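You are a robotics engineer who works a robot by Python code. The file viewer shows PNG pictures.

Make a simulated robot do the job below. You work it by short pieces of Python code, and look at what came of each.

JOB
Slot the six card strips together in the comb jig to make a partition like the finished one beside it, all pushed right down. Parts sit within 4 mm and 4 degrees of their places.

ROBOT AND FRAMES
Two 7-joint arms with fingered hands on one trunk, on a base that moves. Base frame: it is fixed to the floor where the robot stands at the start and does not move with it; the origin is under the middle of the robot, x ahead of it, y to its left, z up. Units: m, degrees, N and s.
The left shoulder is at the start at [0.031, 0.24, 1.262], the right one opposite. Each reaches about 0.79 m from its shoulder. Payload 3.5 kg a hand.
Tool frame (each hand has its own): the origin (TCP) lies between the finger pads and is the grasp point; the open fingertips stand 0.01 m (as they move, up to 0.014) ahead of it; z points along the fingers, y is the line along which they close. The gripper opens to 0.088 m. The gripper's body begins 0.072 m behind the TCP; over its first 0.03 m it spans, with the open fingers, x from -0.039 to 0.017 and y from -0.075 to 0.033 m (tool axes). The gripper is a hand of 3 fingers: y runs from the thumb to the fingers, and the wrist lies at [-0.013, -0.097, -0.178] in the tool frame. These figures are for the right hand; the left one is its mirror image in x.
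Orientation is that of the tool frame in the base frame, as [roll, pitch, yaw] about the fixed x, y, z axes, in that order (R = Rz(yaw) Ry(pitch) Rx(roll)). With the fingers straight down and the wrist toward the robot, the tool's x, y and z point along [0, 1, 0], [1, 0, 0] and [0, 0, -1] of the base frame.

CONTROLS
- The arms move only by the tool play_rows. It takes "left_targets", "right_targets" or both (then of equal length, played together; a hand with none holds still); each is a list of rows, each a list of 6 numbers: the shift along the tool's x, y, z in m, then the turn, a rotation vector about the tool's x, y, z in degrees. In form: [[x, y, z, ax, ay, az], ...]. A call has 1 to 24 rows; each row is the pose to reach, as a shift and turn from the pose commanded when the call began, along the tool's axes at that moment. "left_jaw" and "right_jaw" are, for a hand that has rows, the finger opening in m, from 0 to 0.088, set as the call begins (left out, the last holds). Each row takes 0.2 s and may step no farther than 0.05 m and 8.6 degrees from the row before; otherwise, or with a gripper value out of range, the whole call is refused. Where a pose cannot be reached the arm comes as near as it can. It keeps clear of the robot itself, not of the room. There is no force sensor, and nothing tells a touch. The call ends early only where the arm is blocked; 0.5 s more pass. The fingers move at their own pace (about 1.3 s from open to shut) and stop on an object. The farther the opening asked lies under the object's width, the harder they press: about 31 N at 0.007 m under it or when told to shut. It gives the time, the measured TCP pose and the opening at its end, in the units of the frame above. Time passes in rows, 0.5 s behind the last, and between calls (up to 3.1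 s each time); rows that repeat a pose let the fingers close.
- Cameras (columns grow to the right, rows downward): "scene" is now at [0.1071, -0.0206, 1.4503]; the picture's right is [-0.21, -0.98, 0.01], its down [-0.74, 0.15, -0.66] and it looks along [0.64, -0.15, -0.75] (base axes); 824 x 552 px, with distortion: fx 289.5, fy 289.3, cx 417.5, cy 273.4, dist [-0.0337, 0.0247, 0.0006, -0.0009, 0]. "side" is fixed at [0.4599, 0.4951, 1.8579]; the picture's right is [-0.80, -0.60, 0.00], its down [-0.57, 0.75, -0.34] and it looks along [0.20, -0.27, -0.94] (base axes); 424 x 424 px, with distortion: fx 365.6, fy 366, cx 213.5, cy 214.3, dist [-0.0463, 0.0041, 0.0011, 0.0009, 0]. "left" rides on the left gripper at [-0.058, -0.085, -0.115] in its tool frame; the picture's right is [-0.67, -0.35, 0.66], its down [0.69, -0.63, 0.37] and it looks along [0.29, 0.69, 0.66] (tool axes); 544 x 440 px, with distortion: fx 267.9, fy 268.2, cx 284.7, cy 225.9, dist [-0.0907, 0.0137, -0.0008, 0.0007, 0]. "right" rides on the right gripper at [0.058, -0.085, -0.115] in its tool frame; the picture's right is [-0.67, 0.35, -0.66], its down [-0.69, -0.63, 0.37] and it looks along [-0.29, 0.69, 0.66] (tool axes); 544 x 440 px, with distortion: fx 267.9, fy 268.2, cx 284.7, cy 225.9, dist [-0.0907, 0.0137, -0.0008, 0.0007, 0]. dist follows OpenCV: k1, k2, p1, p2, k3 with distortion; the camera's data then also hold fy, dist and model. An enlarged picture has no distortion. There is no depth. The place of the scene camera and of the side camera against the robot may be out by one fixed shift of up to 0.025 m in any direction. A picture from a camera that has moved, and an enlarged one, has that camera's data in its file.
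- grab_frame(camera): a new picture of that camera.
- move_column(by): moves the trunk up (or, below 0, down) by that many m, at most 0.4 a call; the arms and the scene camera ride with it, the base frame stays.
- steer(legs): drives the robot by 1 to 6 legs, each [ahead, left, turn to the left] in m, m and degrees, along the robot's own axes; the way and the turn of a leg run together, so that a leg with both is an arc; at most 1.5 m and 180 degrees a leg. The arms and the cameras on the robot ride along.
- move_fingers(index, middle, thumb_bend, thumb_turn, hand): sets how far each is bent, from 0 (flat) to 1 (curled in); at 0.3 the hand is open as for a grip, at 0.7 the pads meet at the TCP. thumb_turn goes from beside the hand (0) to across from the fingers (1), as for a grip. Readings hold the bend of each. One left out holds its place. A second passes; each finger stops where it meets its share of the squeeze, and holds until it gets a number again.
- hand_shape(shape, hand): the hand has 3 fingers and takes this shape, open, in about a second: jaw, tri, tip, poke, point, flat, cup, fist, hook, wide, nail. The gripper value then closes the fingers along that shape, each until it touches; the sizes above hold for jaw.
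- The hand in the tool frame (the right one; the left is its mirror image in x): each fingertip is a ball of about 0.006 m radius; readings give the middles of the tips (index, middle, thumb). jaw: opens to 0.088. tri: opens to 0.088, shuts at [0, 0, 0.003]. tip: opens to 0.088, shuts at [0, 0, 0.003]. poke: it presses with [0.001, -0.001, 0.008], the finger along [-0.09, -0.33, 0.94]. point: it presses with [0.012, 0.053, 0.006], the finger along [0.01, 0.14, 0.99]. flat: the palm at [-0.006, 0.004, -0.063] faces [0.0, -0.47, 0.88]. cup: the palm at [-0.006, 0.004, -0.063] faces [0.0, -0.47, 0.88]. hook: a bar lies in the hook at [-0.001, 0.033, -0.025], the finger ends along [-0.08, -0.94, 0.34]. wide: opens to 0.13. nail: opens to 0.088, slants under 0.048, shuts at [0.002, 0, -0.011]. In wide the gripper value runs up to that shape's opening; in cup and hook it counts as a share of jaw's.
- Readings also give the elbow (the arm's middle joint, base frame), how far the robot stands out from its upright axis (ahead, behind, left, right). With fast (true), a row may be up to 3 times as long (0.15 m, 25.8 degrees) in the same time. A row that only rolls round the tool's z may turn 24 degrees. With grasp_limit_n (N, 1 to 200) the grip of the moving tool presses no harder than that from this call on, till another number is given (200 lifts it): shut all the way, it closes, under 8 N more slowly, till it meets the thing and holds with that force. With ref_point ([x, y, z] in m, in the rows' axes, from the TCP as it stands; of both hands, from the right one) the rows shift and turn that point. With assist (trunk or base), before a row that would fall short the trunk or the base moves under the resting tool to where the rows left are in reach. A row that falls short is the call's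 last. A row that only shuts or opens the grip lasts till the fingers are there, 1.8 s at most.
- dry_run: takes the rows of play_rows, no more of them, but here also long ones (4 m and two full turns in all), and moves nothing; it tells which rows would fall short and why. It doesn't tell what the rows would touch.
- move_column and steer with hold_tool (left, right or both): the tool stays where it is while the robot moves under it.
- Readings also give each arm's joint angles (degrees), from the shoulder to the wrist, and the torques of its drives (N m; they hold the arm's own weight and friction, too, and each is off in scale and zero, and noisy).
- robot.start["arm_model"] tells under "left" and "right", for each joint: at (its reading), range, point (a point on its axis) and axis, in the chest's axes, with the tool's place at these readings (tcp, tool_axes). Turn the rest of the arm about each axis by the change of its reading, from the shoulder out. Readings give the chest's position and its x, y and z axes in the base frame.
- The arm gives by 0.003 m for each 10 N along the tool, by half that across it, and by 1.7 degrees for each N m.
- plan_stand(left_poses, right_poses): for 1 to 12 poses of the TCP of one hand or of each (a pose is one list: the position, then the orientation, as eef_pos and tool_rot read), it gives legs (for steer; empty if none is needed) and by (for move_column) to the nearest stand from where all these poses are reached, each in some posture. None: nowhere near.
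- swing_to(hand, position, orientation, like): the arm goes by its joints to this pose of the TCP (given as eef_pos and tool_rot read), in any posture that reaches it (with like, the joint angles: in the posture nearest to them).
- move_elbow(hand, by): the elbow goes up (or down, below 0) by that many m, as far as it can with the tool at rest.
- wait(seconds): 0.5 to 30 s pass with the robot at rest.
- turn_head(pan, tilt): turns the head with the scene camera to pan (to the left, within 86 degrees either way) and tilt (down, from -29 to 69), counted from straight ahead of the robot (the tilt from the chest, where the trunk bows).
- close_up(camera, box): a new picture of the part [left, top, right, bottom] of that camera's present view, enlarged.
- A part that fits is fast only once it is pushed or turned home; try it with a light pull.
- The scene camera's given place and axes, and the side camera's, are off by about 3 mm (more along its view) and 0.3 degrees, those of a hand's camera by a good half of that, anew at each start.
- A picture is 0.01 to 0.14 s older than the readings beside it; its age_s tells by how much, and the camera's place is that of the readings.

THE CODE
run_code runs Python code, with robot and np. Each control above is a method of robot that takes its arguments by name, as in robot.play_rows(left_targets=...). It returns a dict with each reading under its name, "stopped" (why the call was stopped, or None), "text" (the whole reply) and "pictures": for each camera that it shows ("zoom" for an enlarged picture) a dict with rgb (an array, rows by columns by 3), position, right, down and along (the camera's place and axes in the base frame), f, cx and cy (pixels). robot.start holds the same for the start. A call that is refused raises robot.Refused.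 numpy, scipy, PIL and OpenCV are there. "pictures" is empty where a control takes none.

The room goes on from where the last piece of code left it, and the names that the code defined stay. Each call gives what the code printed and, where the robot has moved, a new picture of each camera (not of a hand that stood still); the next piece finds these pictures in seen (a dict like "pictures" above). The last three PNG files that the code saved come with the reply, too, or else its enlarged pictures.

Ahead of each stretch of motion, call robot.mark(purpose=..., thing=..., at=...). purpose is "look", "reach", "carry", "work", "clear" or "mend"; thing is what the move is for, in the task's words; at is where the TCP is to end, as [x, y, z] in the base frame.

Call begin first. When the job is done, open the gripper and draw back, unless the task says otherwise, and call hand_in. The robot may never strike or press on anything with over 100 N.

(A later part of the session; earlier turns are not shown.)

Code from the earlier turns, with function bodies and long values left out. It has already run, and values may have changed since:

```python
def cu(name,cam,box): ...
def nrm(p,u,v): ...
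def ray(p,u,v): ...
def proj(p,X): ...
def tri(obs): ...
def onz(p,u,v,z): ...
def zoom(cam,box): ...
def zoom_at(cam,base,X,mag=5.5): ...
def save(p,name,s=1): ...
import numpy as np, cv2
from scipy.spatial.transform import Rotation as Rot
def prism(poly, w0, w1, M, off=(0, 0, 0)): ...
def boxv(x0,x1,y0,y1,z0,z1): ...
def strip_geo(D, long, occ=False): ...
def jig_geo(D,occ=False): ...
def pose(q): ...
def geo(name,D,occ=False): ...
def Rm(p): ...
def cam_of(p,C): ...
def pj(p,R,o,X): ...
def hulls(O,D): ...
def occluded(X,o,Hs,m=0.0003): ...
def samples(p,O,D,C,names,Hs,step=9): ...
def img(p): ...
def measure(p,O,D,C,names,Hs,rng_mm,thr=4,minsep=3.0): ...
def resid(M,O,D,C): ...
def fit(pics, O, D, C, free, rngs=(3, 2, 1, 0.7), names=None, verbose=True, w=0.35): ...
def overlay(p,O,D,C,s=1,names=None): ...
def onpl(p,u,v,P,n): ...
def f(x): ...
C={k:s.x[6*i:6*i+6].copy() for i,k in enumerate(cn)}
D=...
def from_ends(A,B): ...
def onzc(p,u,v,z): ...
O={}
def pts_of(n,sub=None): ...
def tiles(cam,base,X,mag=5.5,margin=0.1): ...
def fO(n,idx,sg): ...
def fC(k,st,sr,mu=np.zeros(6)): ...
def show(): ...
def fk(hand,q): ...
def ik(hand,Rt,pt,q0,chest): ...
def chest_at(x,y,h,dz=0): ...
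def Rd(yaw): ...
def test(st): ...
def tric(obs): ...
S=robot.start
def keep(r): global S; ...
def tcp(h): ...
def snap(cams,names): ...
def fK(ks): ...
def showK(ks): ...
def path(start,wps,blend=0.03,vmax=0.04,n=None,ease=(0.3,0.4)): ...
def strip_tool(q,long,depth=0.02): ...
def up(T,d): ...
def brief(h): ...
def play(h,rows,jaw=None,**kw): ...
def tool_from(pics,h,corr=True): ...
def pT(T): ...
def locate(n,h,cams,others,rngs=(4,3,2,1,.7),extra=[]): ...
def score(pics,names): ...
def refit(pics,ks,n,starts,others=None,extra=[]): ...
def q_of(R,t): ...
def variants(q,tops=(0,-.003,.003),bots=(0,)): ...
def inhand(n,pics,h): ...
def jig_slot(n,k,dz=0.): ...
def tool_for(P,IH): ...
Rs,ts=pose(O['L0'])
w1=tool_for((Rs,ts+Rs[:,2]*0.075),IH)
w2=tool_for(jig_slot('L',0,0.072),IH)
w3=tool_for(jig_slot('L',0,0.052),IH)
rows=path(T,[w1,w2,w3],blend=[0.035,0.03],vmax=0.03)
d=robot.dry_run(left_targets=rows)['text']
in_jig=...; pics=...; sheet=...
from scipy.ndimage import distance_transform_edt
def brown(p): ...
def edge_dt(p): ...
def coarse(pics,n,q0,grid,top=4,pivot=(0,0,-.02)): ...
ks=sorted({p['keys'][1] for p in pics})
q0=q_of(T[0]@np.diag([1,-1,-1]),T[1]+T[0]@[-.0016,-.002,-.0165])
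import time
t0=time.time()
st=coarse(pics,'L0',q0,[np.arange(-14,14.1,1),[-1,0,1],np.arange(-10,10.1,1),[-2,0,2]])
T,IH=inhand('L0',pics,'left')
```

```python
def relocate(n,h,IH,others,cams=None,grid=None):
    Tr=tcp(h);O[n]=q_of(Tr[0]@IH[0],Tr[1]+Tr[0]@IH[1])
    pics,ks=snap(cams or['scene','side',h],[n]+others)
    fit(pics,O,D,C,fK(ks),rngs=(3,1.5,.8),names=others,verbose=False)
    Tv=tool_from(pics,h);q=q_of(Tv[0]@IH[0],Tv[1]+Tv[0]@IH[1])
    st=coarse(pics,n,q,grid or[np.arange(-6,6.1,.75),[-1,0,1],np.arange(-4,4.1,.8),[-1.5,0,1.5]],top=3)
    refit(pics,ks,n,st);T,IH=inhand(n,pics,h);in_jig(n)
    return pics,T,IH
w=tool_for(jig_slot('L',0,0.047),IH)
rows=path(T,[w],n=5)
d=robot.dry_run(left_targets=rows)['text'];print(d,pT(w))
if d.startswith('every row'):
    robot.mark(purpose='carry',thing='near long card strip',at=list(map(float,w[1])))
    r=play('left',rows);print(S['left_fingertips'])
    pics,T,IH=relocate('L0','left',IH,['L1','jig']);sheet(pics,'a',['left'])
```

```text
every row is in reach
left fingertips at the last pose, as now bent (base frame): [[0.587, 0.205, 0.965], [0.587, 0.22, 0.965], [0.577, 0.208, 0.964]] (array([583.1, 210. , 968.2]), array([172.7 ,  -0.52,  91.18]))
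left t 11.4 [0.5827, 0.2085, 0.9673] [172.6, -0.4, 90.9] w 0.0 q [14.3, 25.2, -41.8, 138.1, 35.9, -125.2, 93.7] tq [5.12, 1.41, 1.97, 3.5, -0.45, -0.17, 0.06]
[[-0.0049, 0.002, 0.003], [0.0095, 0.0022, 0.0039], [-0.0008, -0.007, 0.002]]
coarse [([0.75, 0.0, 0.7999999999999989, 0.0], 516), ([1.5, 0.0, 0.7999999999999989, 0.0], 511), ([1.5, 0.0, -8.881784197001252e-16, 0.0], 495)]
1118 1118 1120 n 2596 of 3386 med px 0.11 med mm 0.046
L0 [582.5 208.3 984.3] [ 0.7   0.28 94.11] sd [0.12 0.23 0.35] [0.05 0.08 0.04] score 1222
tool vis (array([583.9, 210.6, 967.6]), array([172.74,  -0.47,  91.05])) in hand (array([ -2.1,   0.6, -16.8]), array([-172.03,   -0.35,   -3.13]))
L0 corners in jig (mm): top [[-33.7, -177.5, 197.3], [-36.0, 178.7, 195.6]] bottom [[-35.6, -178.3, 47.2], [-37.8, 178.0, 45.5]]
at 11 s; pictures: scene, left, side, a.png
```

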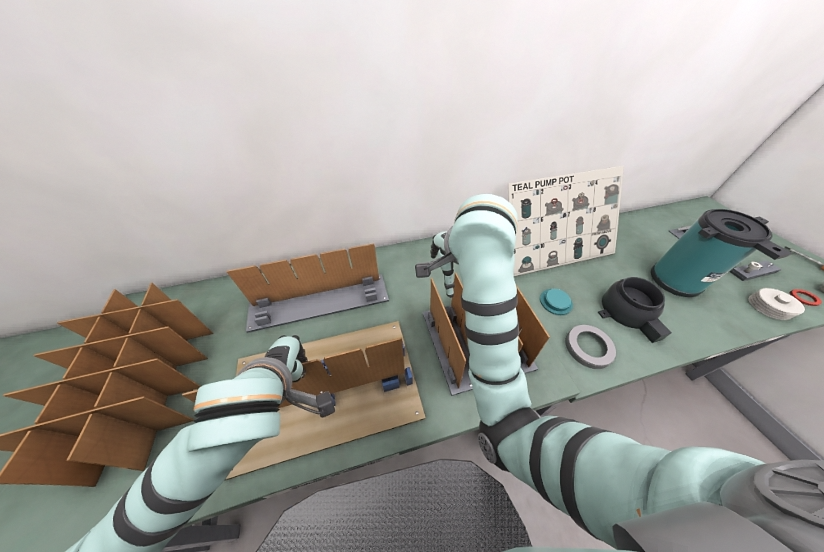

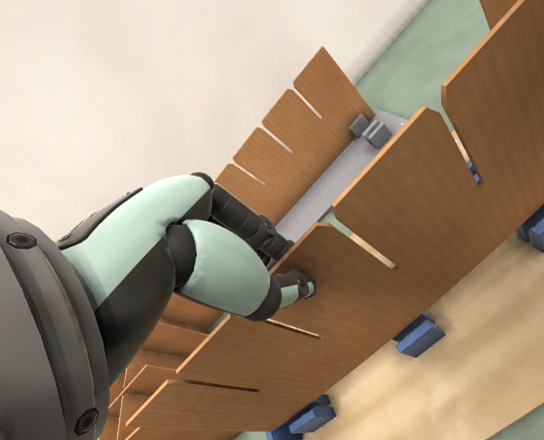

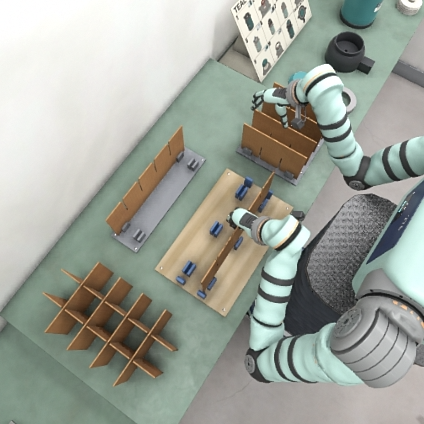

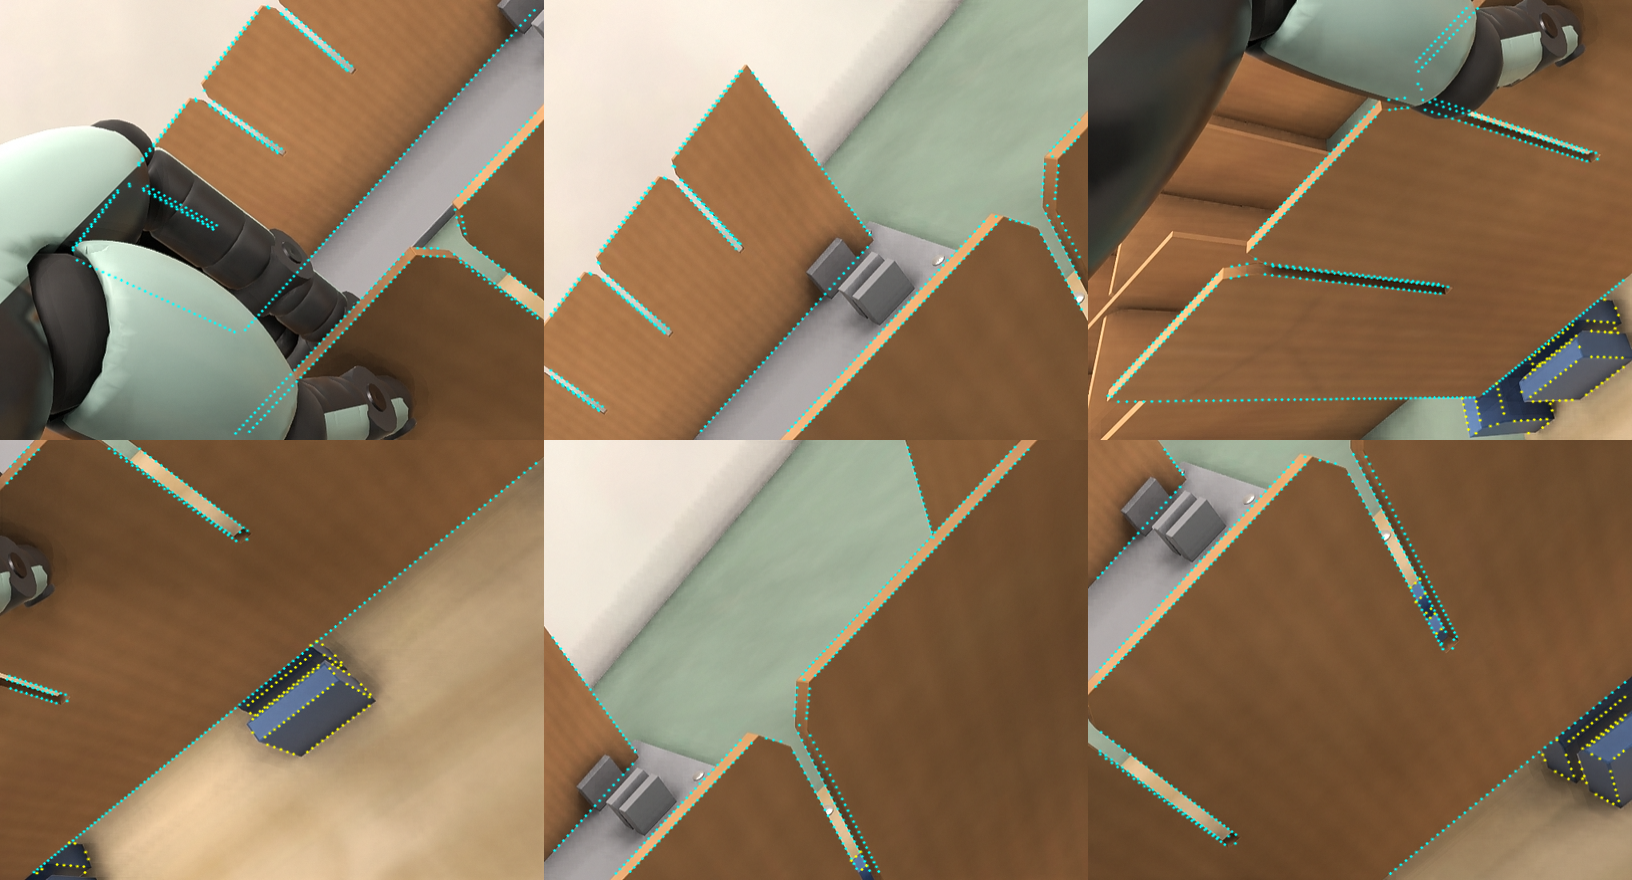

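```python
w1=tool_for(jig_slot('L',0,0.039),IH);w2=tool_for(jig_slot('L',0,-0.0005),IH)
rows=path(T,[w1,w2],blend=0.003,n=10,ease=(0.45,0.35))
d=robot.dry_run(left_targets=rows)['text'];print(d,pT(w2))
if d.startswith('every row'):
    robot.mark(purpose='carry',thing='near long card strip',at=list(map(float,w2[1])))
    r=play('left',rows);print(S['left_fingertips'])
    pics,T,IH=relocate('L0','left',IH,['L1','jig']);sheet(pics,'a',['left'])
```

```text
every row is in reach
left fingertips at the last pose, as now bent (base frame): [[0.585, 0.204, 0.918], [0.585, 0.218, 0.917], [0.576, 0.208, 0.918]] (array([583.1, 210. , 920.8]), array([172.06,  -0.78,  90.69]))
left t 13.6 [0.5839, 0.2094, 0.932] [171.3, -0.5, 90.4] w 0.0 q [13.8, 30.4, -47.6, 134.0, 27.1, -112.9, 94.1] tq [-4.4, 5.14, -2.77, -5.35, 2.21, -0.33, -0.2]
[[-0.0053, 0.0027, 0.0037], [0.0113, 0.0036, 0.003], [-0.0001, -0.0064, 0.0003]]
coarse [([-4.5, -1.0, -1.6000000000000005, 1.5], 257), ([-3.75, -1.0, -1.6000000000000005, 1.5], 256), ([-4.5, 0.0, -1.6000000000000005, 1.5], 254)]
169 133 160 n 1668 of 3499 med px 0.1 med mm 0.054
L0 [578.2 206.9 954.4] [-4.62 -0.85 91.92] sd [0.29 0.29 0.84] [0.15 0.24 0.09] score 183
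tool vis (array([582.5, 209. , 932.4]), array([171.24,  -0.51,  90.5 ])) in hand (array([ -1.8,  -0.9, -22.4]), array([-175.85,    0.54,   -1.35]))
L0 corners in jig (mm): top [[-44.9, -178.6, 163.9], [-33.6, 177.5, 169.2]] bottom [[-32.7, -176.7, 14.3], [-21.4, 179.3, 19.5]]
at 14 s; pictures: scene, left, side, a.png
```

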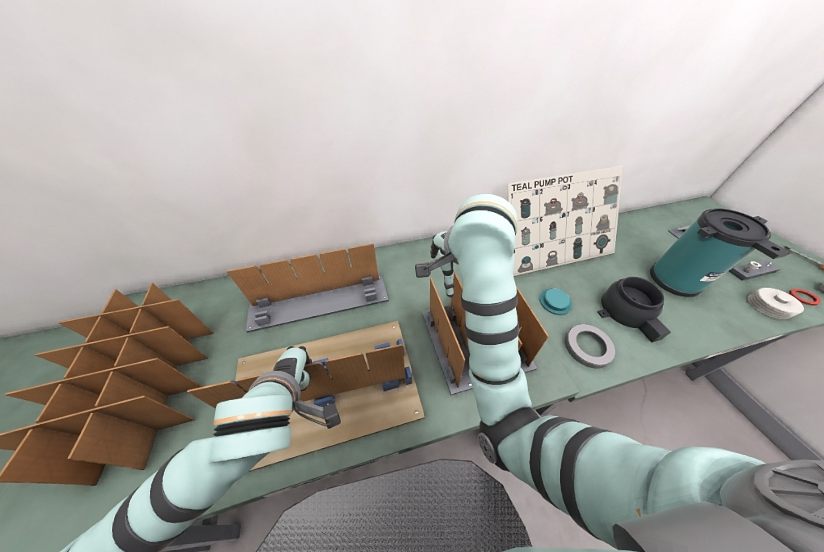

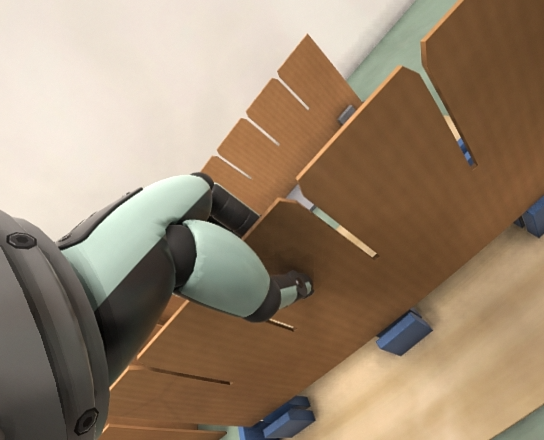

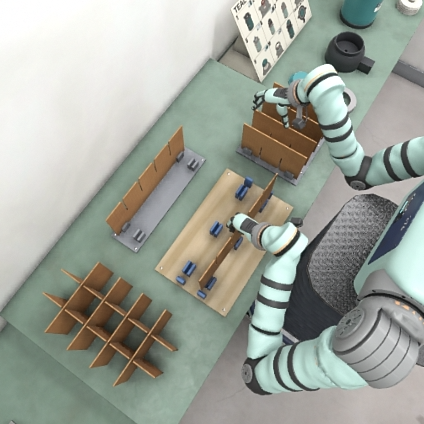

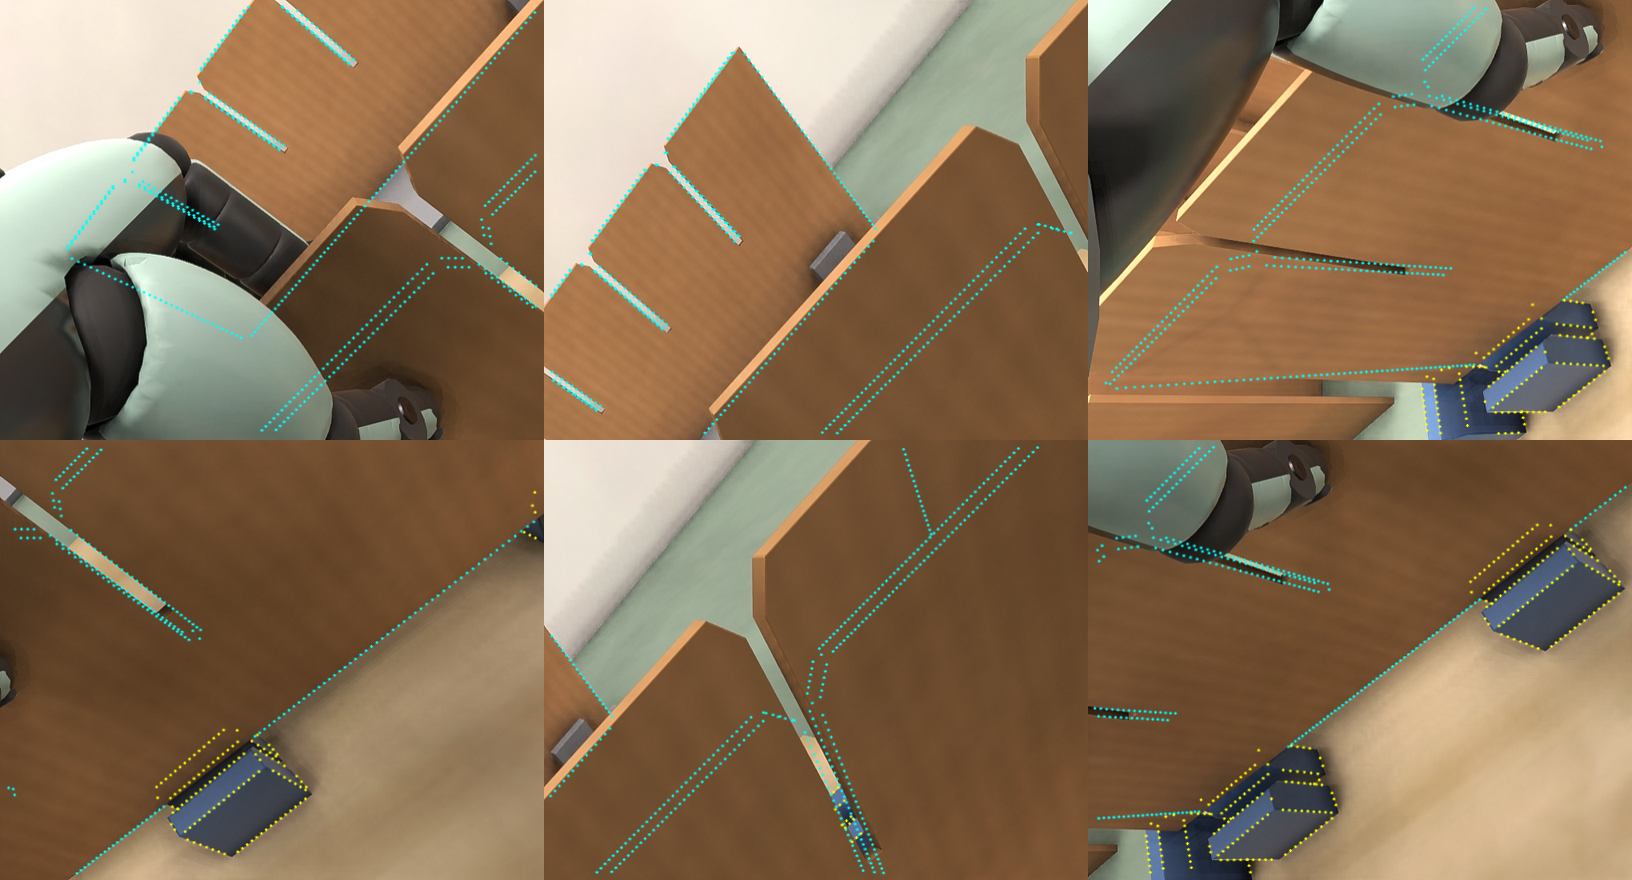

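```python
ks=sorted({p['keys'][1] for p in pics})
def refit2(pics,ks,n,q0,dzs,grid):
    R,t=pose(q0);st=[]
    for dz in dzs: st+=coarse(pics,n,q_of(R,t+R[:,2]*dz),grid,top=1,pivot=(0,0,-.15))
    refit(pics,ks,n,st)
refit2(pics,ks,'L0',q_of(*jig_slot('L',0,0.)),[.028,.031,.034,.037,.04],[np.arange(-4,4.1,.5),[-1,0,1],np.arange(-1.5,1.6,.5),[-4,-2,0,2,4]])
T,IH=inhand('L0',pics,'left');in_jig('L0');sheet(pics,'a',['left']);sheet(pics,'b',['side','scene'],maxn=9,over=False)
```

```text
coarse [([0.0, 0.0, -1.5, -2.0], 385)]
coarse [([-0.5, 0.0, -1.5, 0.0], 410)]
coarse [([0.0, 0.0, -1.5, 0.0], 443)]
coarse [([0.0, 0.0, -1.5, 2.0], 472)]
coarse [([0.0, 0.0, -1.5, 2.0], 450)]
497 637 1230 588 564 n 2722 of 3479 med px 0.11 med mm 0.044
L0 [581.5 207.7 974.5] [ 0.23 -0.01 91.55] sd [0.13 0.22 0.3 ] [0.05 0.08 0.04] score 1267
tool vis (array([582.5, 209.1, 932.6]), array([171.25,  -0.46,  90.5 ])) in hand (array([ -1.1,   5.4, -41.6]), array([-171.01,   -0.28,   -1.11]))
L0 corners in jig (mm): top [[-42.7, -178.0, 186.7], [-29.1, 178.0, 186.7]] bottom [[-43.3, -178.0, 36.5], [-29.7, 178.1, 36.6]]
at 14 s; pictures: a.png, b.png
```

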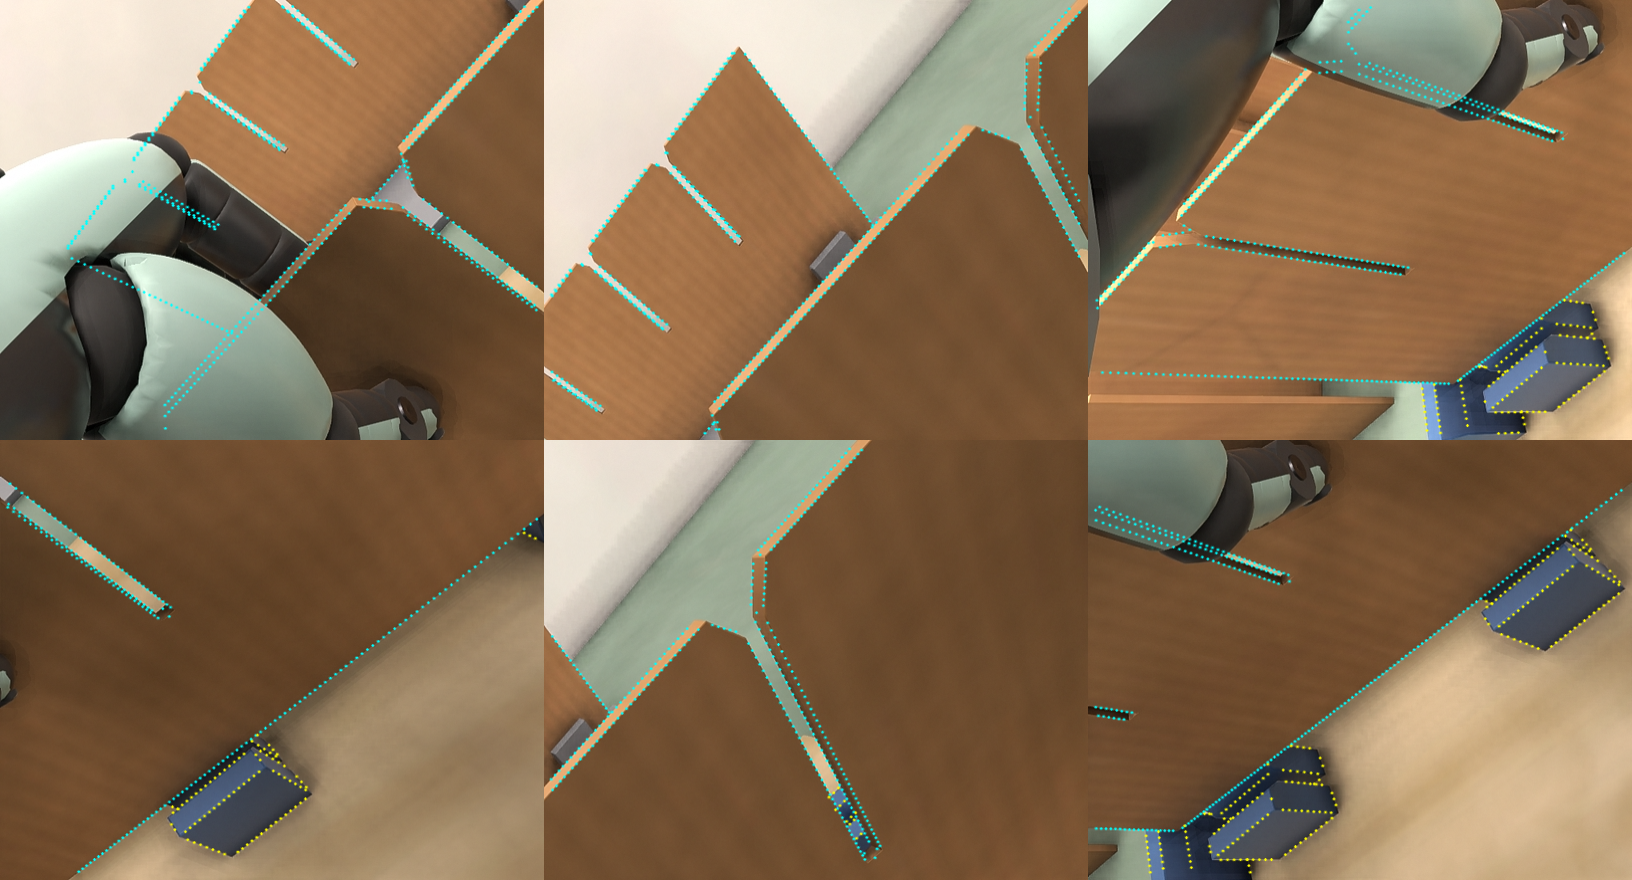

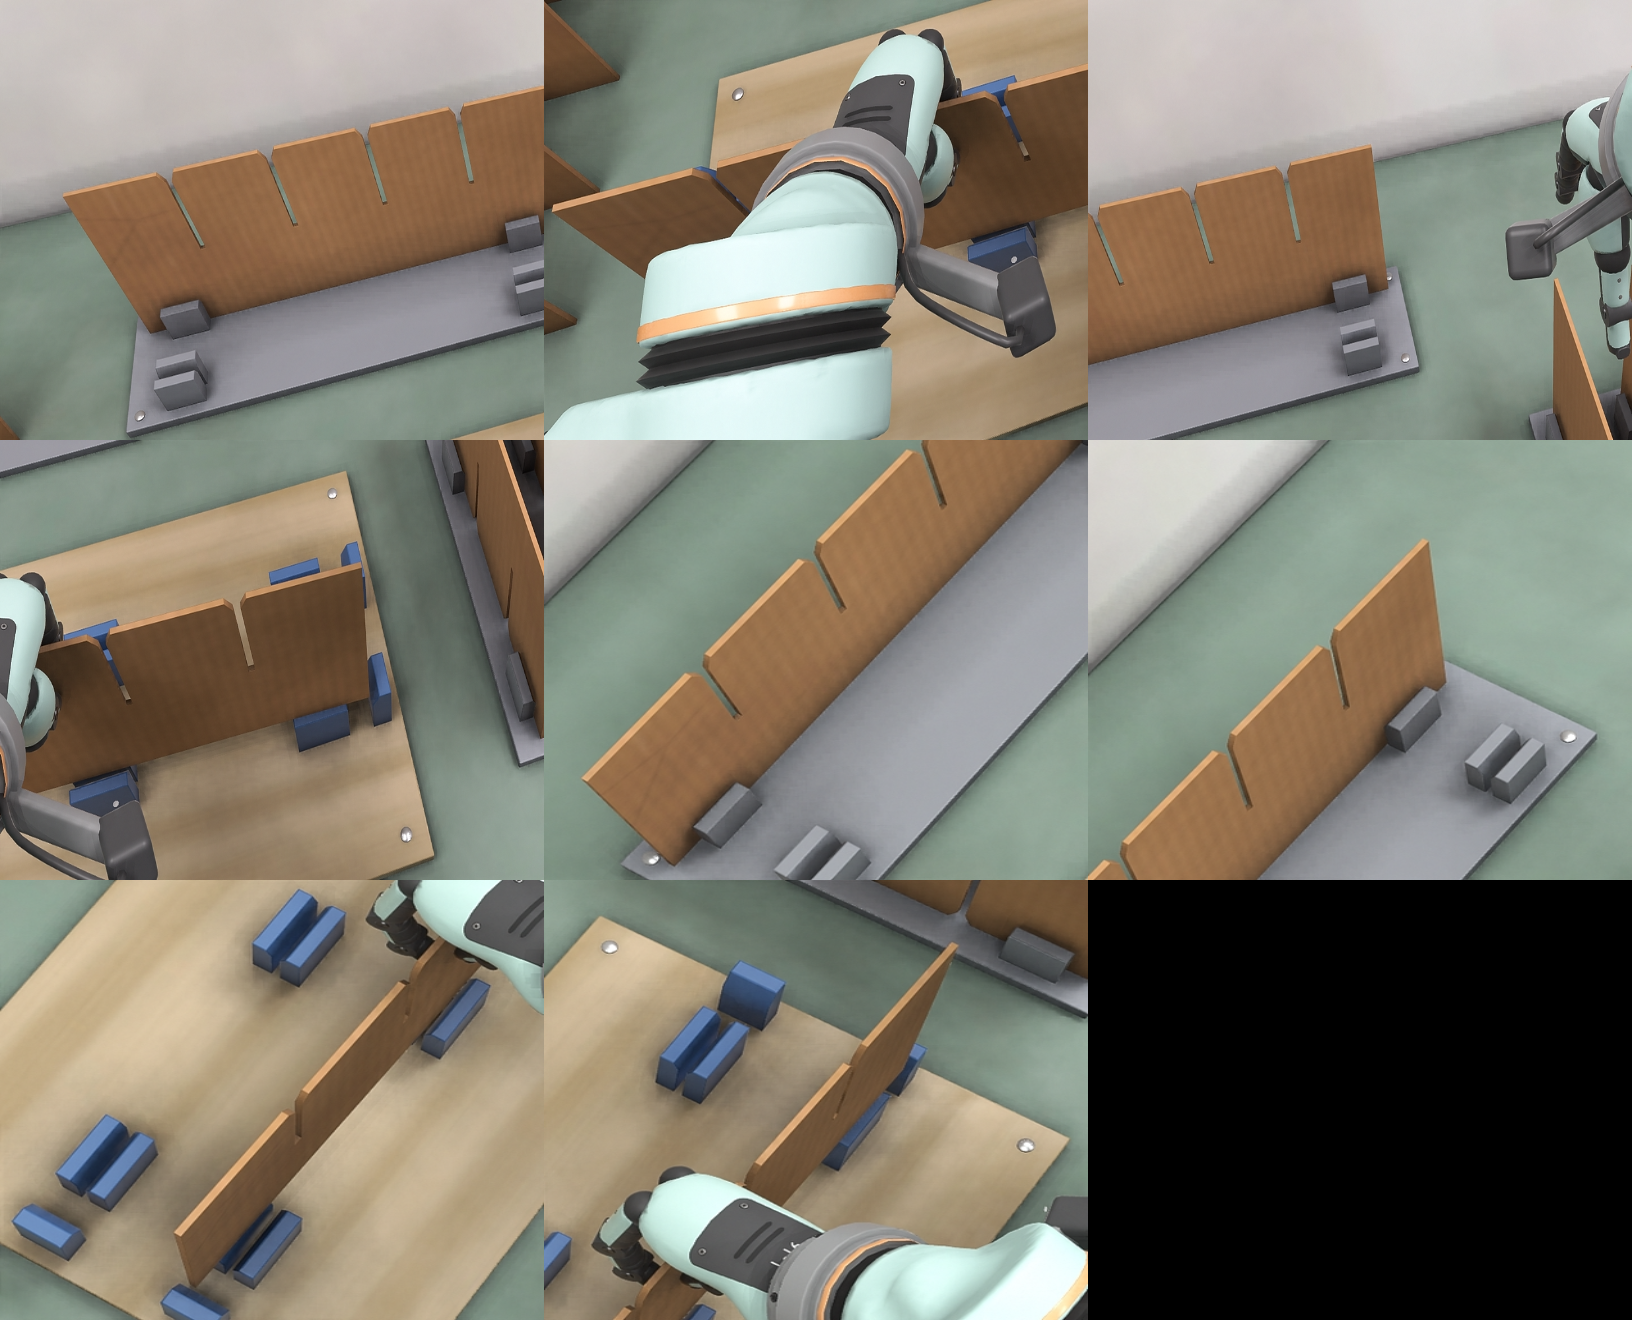

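```python
Rc=w2[0];dz=Rc.T@np.array([0,0,0.019])
rows=[[*map(float,dz*s),0,0,0] for s in(.2,.6,.9,1)]
robot.mark(purpose='mend',thing='near long card strip',at=list(map(float,w2[1]+[0,0,.019])))
r=play('left',rows);print(S['left_fingertips'])
pics,T,IH=relocate('L0','left',IH,['L1','jig'])
for i in range(2):
    r=keep(robot.wait(seconds=0.5));print(S['time'],S['left_fingertips'],S['left_bend'])
    pics,T,IH=relocate('L0','left',IH,['L1','jig'])
sheet(pics,'a',['left'])
```

```text
left t 14.9 [0.582, 0.209, 0.9391] [171.8, -0.4, 90.4] w 0.0 q [13.9, 29.5, -46.6, 135.3, 29.5, -116.0, 94.2] tq [5.9, 1.68, 2.35, 3.24, -0.47, -0.2, 0.03]
[[-0.0059, 0.0033, 0.0037], [0.0113, 0.0036, 0.003], [0.0003, -0.0069, 0.0015]]
coarse [([0.0, 0.0, 0.7999999999999989, 1.5], 460), ([0.0, 0.0, 0.7999999999999989, 0.0], 454), ([0.75, 0.0, 0.7999999999999989, 1.5], 452)]
1021 1023 719 n 2430 of 3101 med px 0.11 med mm 0.047
L0 [581.4 208.2 980.3] [ 0.54 -0.26 92.26] sd [0.14 0.23 0.34] [0.06 0.08 0.04] score 1087
tool vis (array([582.3, 209.9, 939.9]), array([171.83,  -0.56,  90.51])) in hand (array([ -1.3,   4.8, -40.2]), array([-171.27,   -0.05,   -1.77]))
L0 corners in jig (mm): top [[-40.6, -177.5, 191.7], [-31.4, 178.7, 193.3]] bottom [[-42.0, -176.8, 41.5], [-32.8, 179.4, 43.1]]
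15.4 [[-0.0059, 0.0033, 0.0037], [0.0113, 0.0036, 0.003], [0.0003, -0.0069, 0.0015]] [0.7, 0.71, 0.68, 1.0]
coarse [([0.75, 0.0, -8.881784197001252e-16, 0.0], 475), ([0.0, 0.0, -8.881784197001252e-16, 0.0], 473), ([1.5, 0.0, -8.881784197001252e-16, 0.0], 458)]
983 983 803 n 2437 of 3098 med px 0.11 med mm 0.046
L0 [581.7 208.3 980.3] [ 0.53 -0.27 92.27] sd [0.13 0.23 0.33] [0.06 0.08 0.04] score 1085
tool vis (array([582.7, 210. , 939.8]), array([171.82,  -0.56,  90.52])) in hand (array([ -1.3,   4.8, -40.2]), array([-171.28,   -0.04,   -1.77]))
L0 corners in jig (mm): top [[-40.2, -177.4, 191.6], [-31.1, 178.7, 193.3]] bottom [[-41.6, -176.7, 41.5], [-32.5, 179.5, 43.2]]
15.9 [[-0.0059, 0.0033, 0.0037], [0.0113, 0.0036, 0.003], [0.0003, -0.0069, 0.0015]] [0.7, 0.71, 0.68, 1.0]
coarse [([0.75, 0.0, -8.881784197001252e-16, 0.0], 477), ([0.0, 0.0, -8.881784197001252e-16, 0.0], 470), ([1.5, 0.0, -8.881784197001252e-16, 0.0], 458)]
1000 1000 943 n 2428 of 3089 med px 0.11 med mm 0.046
L0 [581.7 208.3 980.2] [ 0.53 -0.27 92.27] sd [0.13 0.23 0.33] [0.06 0.08 0.04] score 1079
tool vis (array([582.7, 210. , 939.8]), array([171.83,  -0.56,  90.52])) in hand (array([ -1.3,   4.8, -40.2]), array([-171.28,   -0.03,   -1.77]))
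L0 corners in jig (mm): top [[-40.2, -177.4, 191.5], [-31.0, 178.7, 193.2]] bottom [[-41.6, -176.7, 41.4], [-32.4, 179.5, 43.1]]
at 16 s; pictures: scene, left, side, a.png
```

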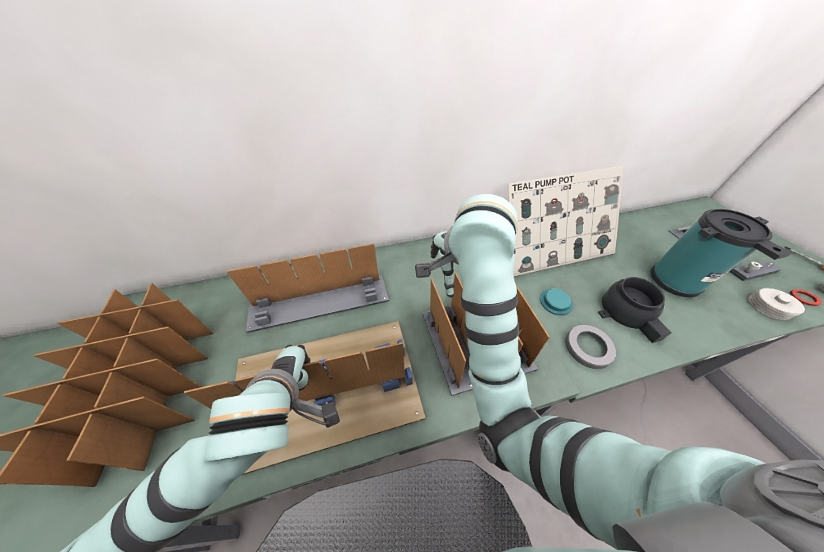

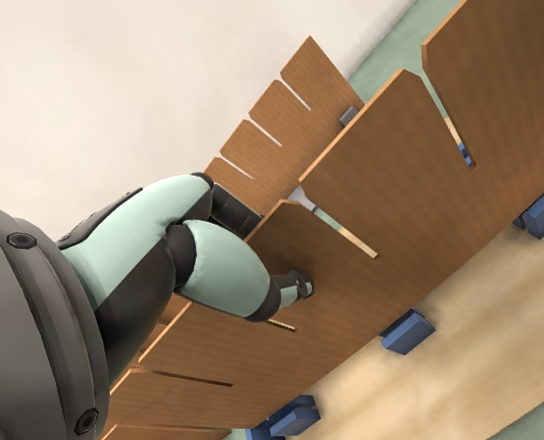

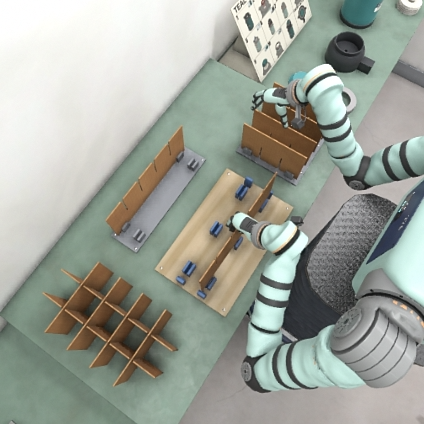

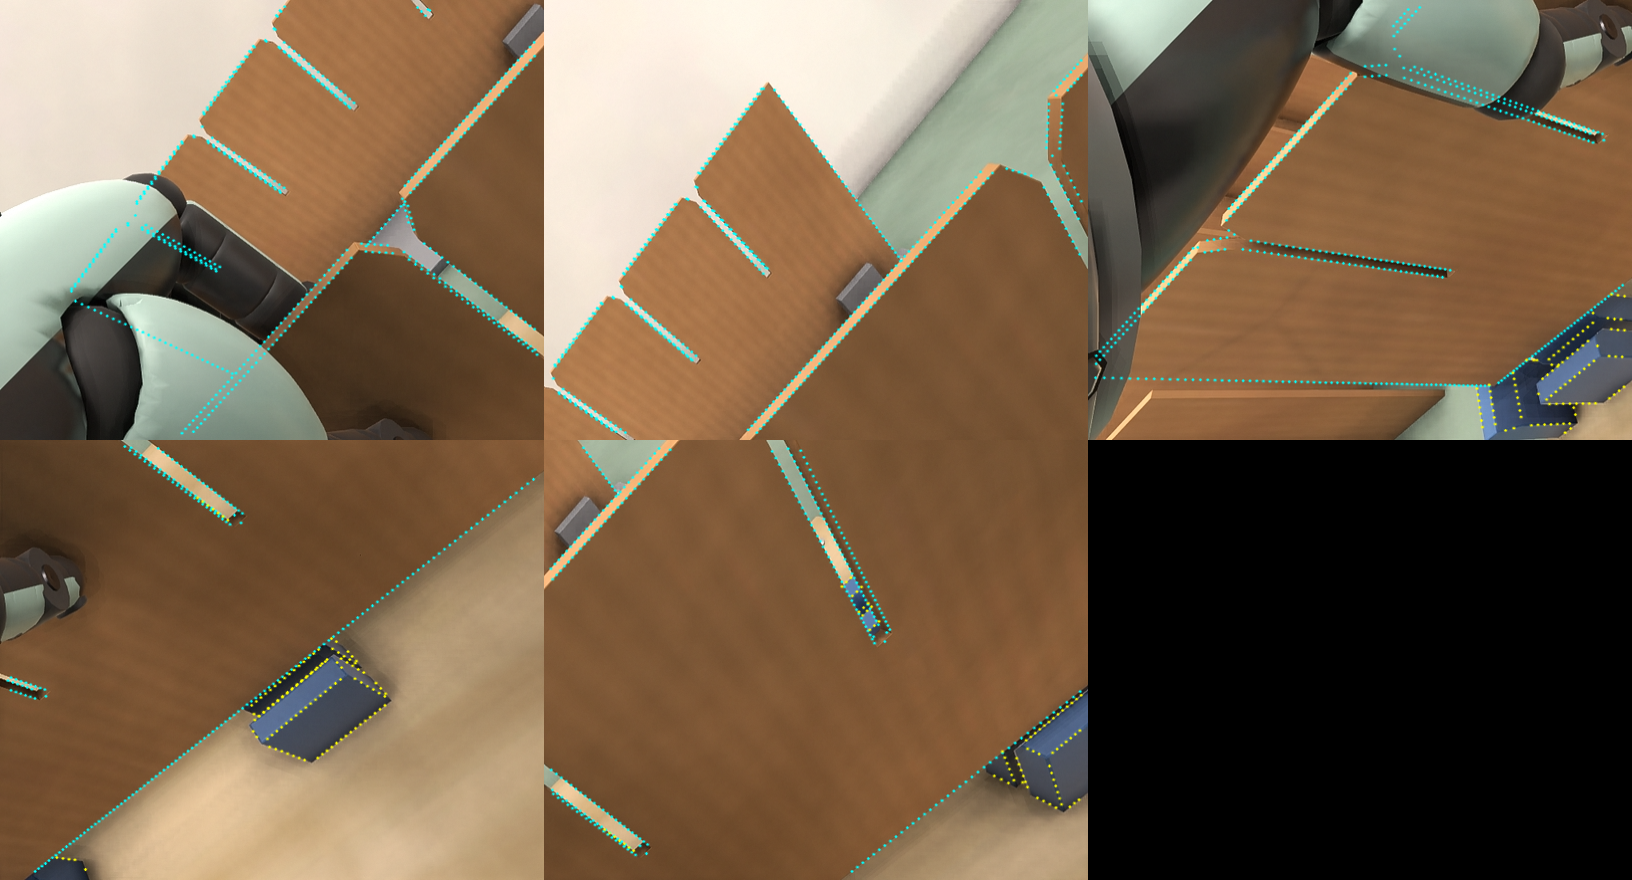

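```python
w=tool_for(jig_slot('L',0,0.039),IH)
rows=path(T,[w],n=4)
robot.mark(purpose='mend',thing='near long card strip',at=list(map(float,w[1])))
r=play('left',rows);print(S['left_fingertips'],pT(w))
pics,T,IH=relocate('L0','left',IH,['L1','jig']);save(np.zeros((8,8,3),np.uint8),'nil')
```

```text
left t 16.7 [0.5821, 0.2082, 0.9367] [171.5, -0.4, 91.8] w 0.0 q [13.4, 28.8, -47.1, 134.7, 27.7, -116.2, 95.2] tq [4.95, 1.02, 2.14, 3.45, -0.44, -0.16, 0.04]
[[-0.0059, 0.0033, 0.0037], [0.0113, 0.0036, 0.003], [0.0003, -0.0069, 0.0015]] (array([582.7, 209.2, 936.5]), array([171.29,  -0.3 ,  92.  ]))
coarse [([0.75, 0.0, -8.881784197001252e-16, 0.0], 487), ([0.0, 0.0, -8.881784197001252e-16, 0.0], 484), ([1.5, 0.0, -8.881784197001252e-16, 0.0], 466)]
958 958 959 n 2499 of 3147 med px 0.12 med mm 0.05
L0 [581.2 207.5 977.3] [ 0.31 -0.12 93.48] sd [0.13 0.23 0.33] [0.06 0.08 0.04] score 1124
tool vis (array([582.3, 209.1, 936.9]), array([171.58,  -0.41,  91.67])) in hand (array([ -1.3,   4.8, -40.2]), array([-171.26,   -0.02,   -1.83]))
L0 corners in jig (mm): top [[-37.1, -178.3, 189.1], [-35.4, 178.0, 189.9]] bottom [[-37.9, -177.9, 39.0], [-36.2, 178.3, 39.7]]
at 17 s; pictures: scene, left, side, nil.png
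```

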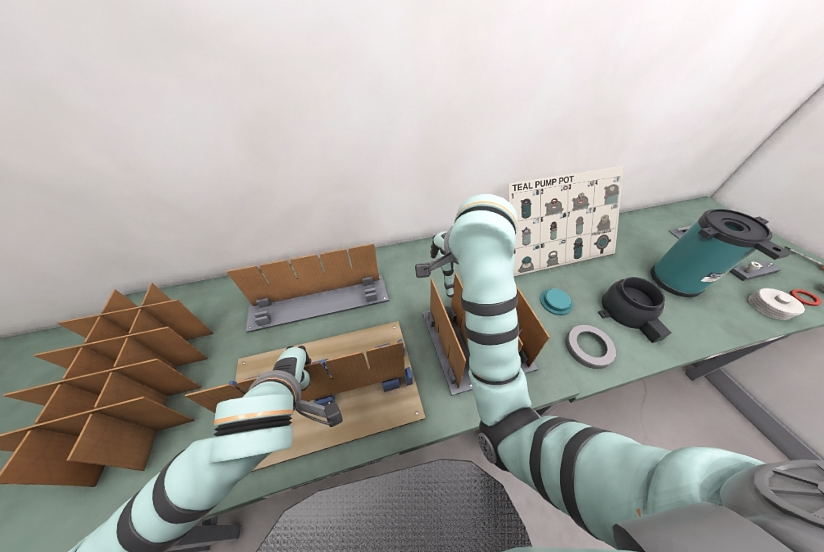

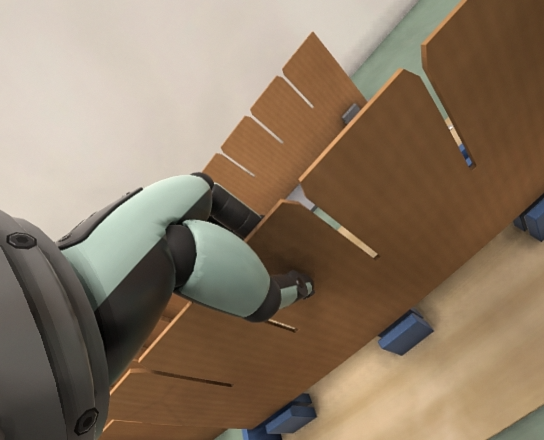

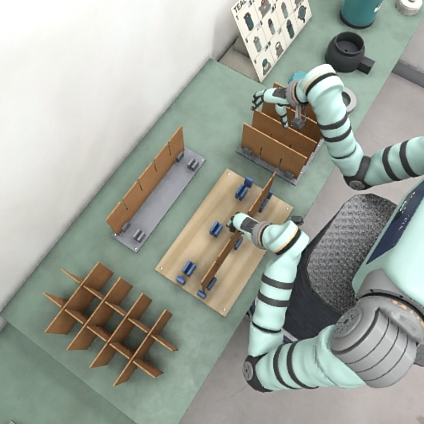

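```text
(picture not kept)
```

```python
def rel(Ta,Tb): return Ta[0].T@Tb[0],Ta[0].T@(Tb[1]-Ta[1])
w1=tool_for(jig_slot('L',0,0.037),IH);w2=tool_for(jig_slot('L',0,0.028),IH);w3=tool_for(jig_slot('L',0,-0.0005),IH)
robot.mark(purpose='carry',thing='near long card strip',at=list(map(float,w3[1])))
z0=S['left_eef_pos'][2]
r=play('left',path(T,[w1,w2],blend=0.001,n=4))
pics,T,IH=relocate('L0','left',IH,['L1','jig'],grid=[np.arange(-3,3.1,.75),[-1,0,1],np.arange(-2,2.1,.5),[-1.5,0,1.5]])
if O['L0'][2]-O['jig'][2]-D['H']<0.0305:
    w3=tool_for(jig_slot('L',0,-0.0005),IH)
    r=play('left',path(T,[w3],n=6))
    pics,T,IH=relocate('L0','left',IH,['L1','jig'],grid=[np.arange(-3,3.1,.75),[-1,0,1],np.arange(-2,2.1,.5),[-1.5,0,1.5]])
sheet(pics,'a',['left'])
```

```text
left t 18.0 [0.5832, 0.2092, 0.9263] [171.1, -0.2, 92.2] w 0.0 q [13.2, 29.6, -48.5, 133.0, 24.9, -113.0, 95.7] tq [5.66, 1.87, 2.54, 3.43, -0.42, -0.17, -0.01]
coarse [([0.0, 0.0, -0.5, 0.0], 491), ([0.75, 0.0, 0.0, 0.0], 489), ([0.75, 0.0, -0.5, 0.0], 489)]
964 964 964 n 2395 of 3037 med px 0.11 med mm 0.049
L0 [582.  207.5 966.3] [ 0.16  0.23 93.86] sd [0.13 0.22 0.33] [0.06 0.08 0.04] score 1009
tool vis (array([583.3, 208.8, 925.9]), array([171.05,  -0.22,  92.35])) in hand (array([ -1.2,   5. , -40.1]), array([-170.89,   -0.22,   -1.57]))
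L0 corners in jig (mm): top [[-35.0, -178.4, 179.2], [-35.8, 177.9, 177.8]] bottom [[-35.4, -179.0, 29.1], [-36.2, 177.3, 27.6]]
left t 19.6 [0.5833, 0.2095, 0.897] [171.0, -0.8, 92.2] w 0.0 q [13.1, 31.8, -52.2, 128.9, 20.0, -106.6, 97.0] tq [4.66, 2.36, 2.33, 3.23, -0.33, -0.29, 0.0]
coarse [([0.0, 0.0, 0.0, 0.0], 480), ([0.75, 0.0, 0.0, 0.0], 471), ([-0.75, 0.0, 0.0, 0.0], 457)]
995 996 996 n 2618 of 3350 med px 0.09 med mm 0.042
L0 [581.9 208.5 937.7] [ 0.16  0.01 93.85] sd [0.11 0.2  0.23] [0.05 0.08 0.04] score 1028
tool vis (array([583.1, 210. , 897.2]), array([170.97,  -0.74,  92.34])) in hand (array([ -1. ,   5.1, -40.2]), array([-170.8 ,   -0.5 ,   -1.61]))
L0 corners in jig (mm): top [[-35.1, -177.4, 149.9], [-35.7, 178.9, 149.9]] bottom [[-35.5, -177.4, -0.2], [-36.2, 178.9, -0.2]]
at 20 s; pictures: scene, left, side, a.png
```

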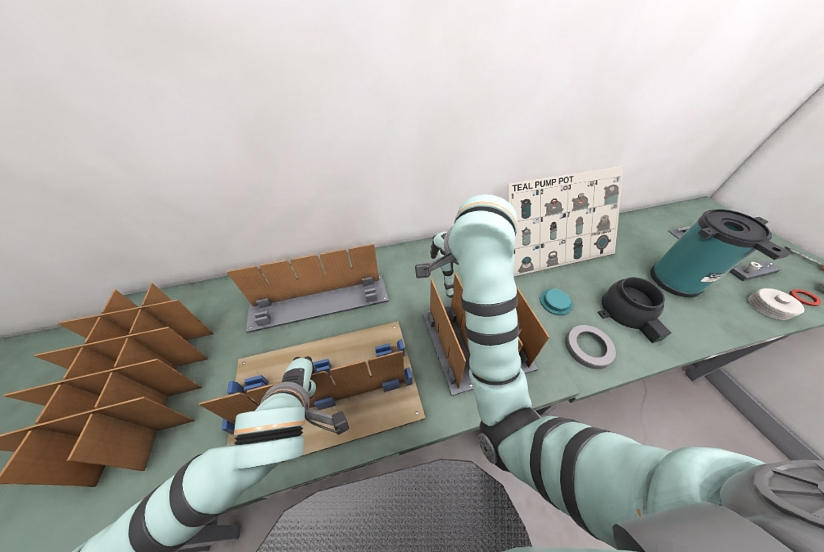

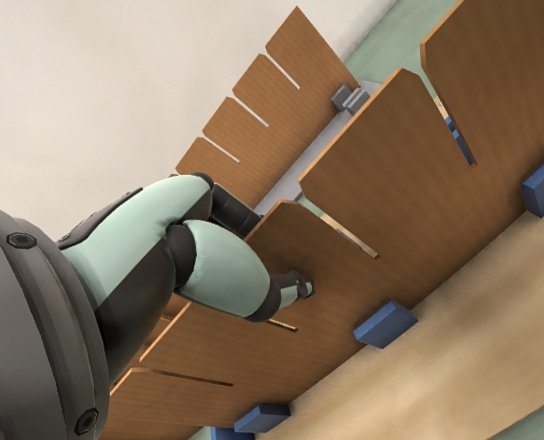

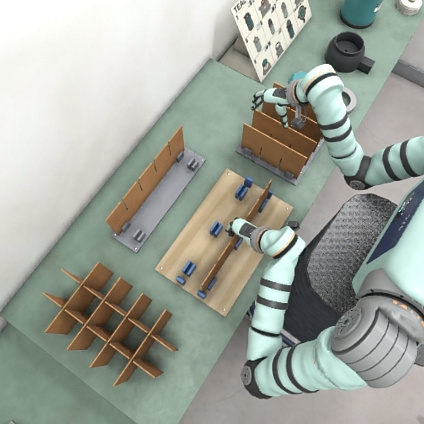

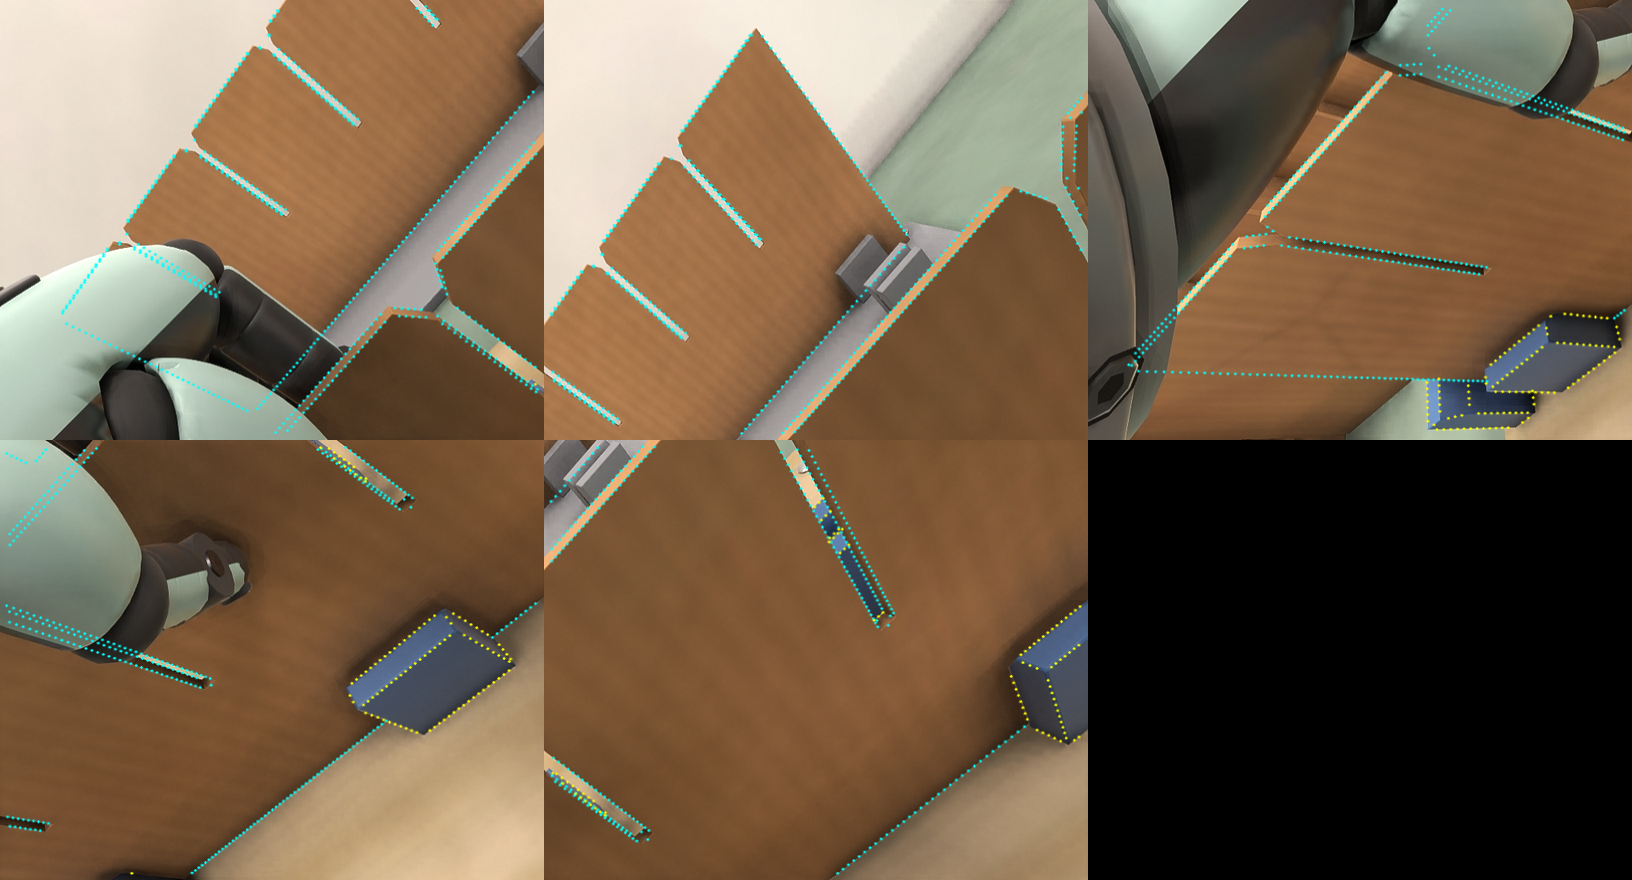

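```python
def IHnom(eul,depth,pin=(0,-.002,.003)):
    R=Rot.from_euler('xyz',eul,degrees=True).as_matrix();return R,np.array(pin)+R[:,2]*depth
def lift(T,d,v=(0,0,1)): return T[0],T[1]+np.array(v)*d
IHn=IHnom([-171.5,0,-2],0.035)
P=pose(O['L1']);G=tool_for(P,IHn)
rows=path(T,[lift(T,0.085),lift(G,0.08,P[0][:,2]),G],blend=[0.035,0.035],vmax=0.035);print(len(rows))
d=robot.dry_run(left_targets=rows)['text'];print(d)
if d.startswith('every row'):
    robot.mark(purpose='clear',thing='near long card strip',at=S['left_eef_pos'])
    r=play('left',[[0]*6],0.028)
    robot.mark(purpose='reach',thing='far long card strip',at=list(map(float,G[1])))
    r=play('left',rows)
    pics,ks=snap(['scene','side','left'],['L0','L1','jig'])
    fit(pics,O,D,C,fK(ks),rngs=(3,1.5,.8),names=['jig','L1'])
    refit(pics,ks,'L0',variants(O['L0'],(0,-.004,.004)));in_jig('L0')
    T,IH=inhand('L1',pics,'left');print('goal',pT(G),pT(IHn));sheet(pics,'a',['left'])
```

```text
18
every row is in reach
left fingertips at the last pose, as now bent (base frame): [[0.898, 0.22, 0.902], [0.898, 0.237, 0.904], [0.888, 0.226, 0.904]]
left t 21.1 [0.5826, 0.2096, 0.8962] [170.9, -0.8, 92.2] w 0.0291 q [13.1, 31.7, -52.3, 128.9, 19.9, -106.6, 97.0] tq [5.31, 1.76, 2.43, 3.62, -0.48, -0.22, 0.02]
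left t 25.0 [0.8935, 0.2262, 0.9061] [169.6, -0.1, 91.7] w 0.0286 q [51.9, 20.0, -41.3, 58.5, 29.4, -60.6, 64.4] tq [14.67, 2.87, 3.17, 2.59, -0.41, 0.04, 0.05]
n 1421 of 2179 med px 0.15 med mm 0.068
598 336 323 n 2163 of 3029 med px 0.11 med mm 0.054
L0 [581.3 208.5 937.6] [-0.07  0.01 93.83] sd [0.16 0.27 0.51] [0.06 0.14 0.06] score 598
L0 corners in jig (mm): top [[-35.8, -177.3, 149.8], [-36.4, 179.0, 149.7]] bottom [[-35.6, -177.3, -0.4], [-36.2, 178.9, -0.4]]
tool vis (array([894.3, 226. , 906.9]), array([169.48,  -0.15,  91.86])) in hand (array([  2.1,   3.9, -30.8]), array([-171.25,    0.2 ,   -1.87]))
goal (array([894.9, 228.1, 906.2]), array([169.73,  -0.36,  91.77])) (array([  0.2,   3.2, -31.6]), array([-171.5,    0. ,   -2. ]))
at 25 s; pictures: scene, left, side, a.png
```

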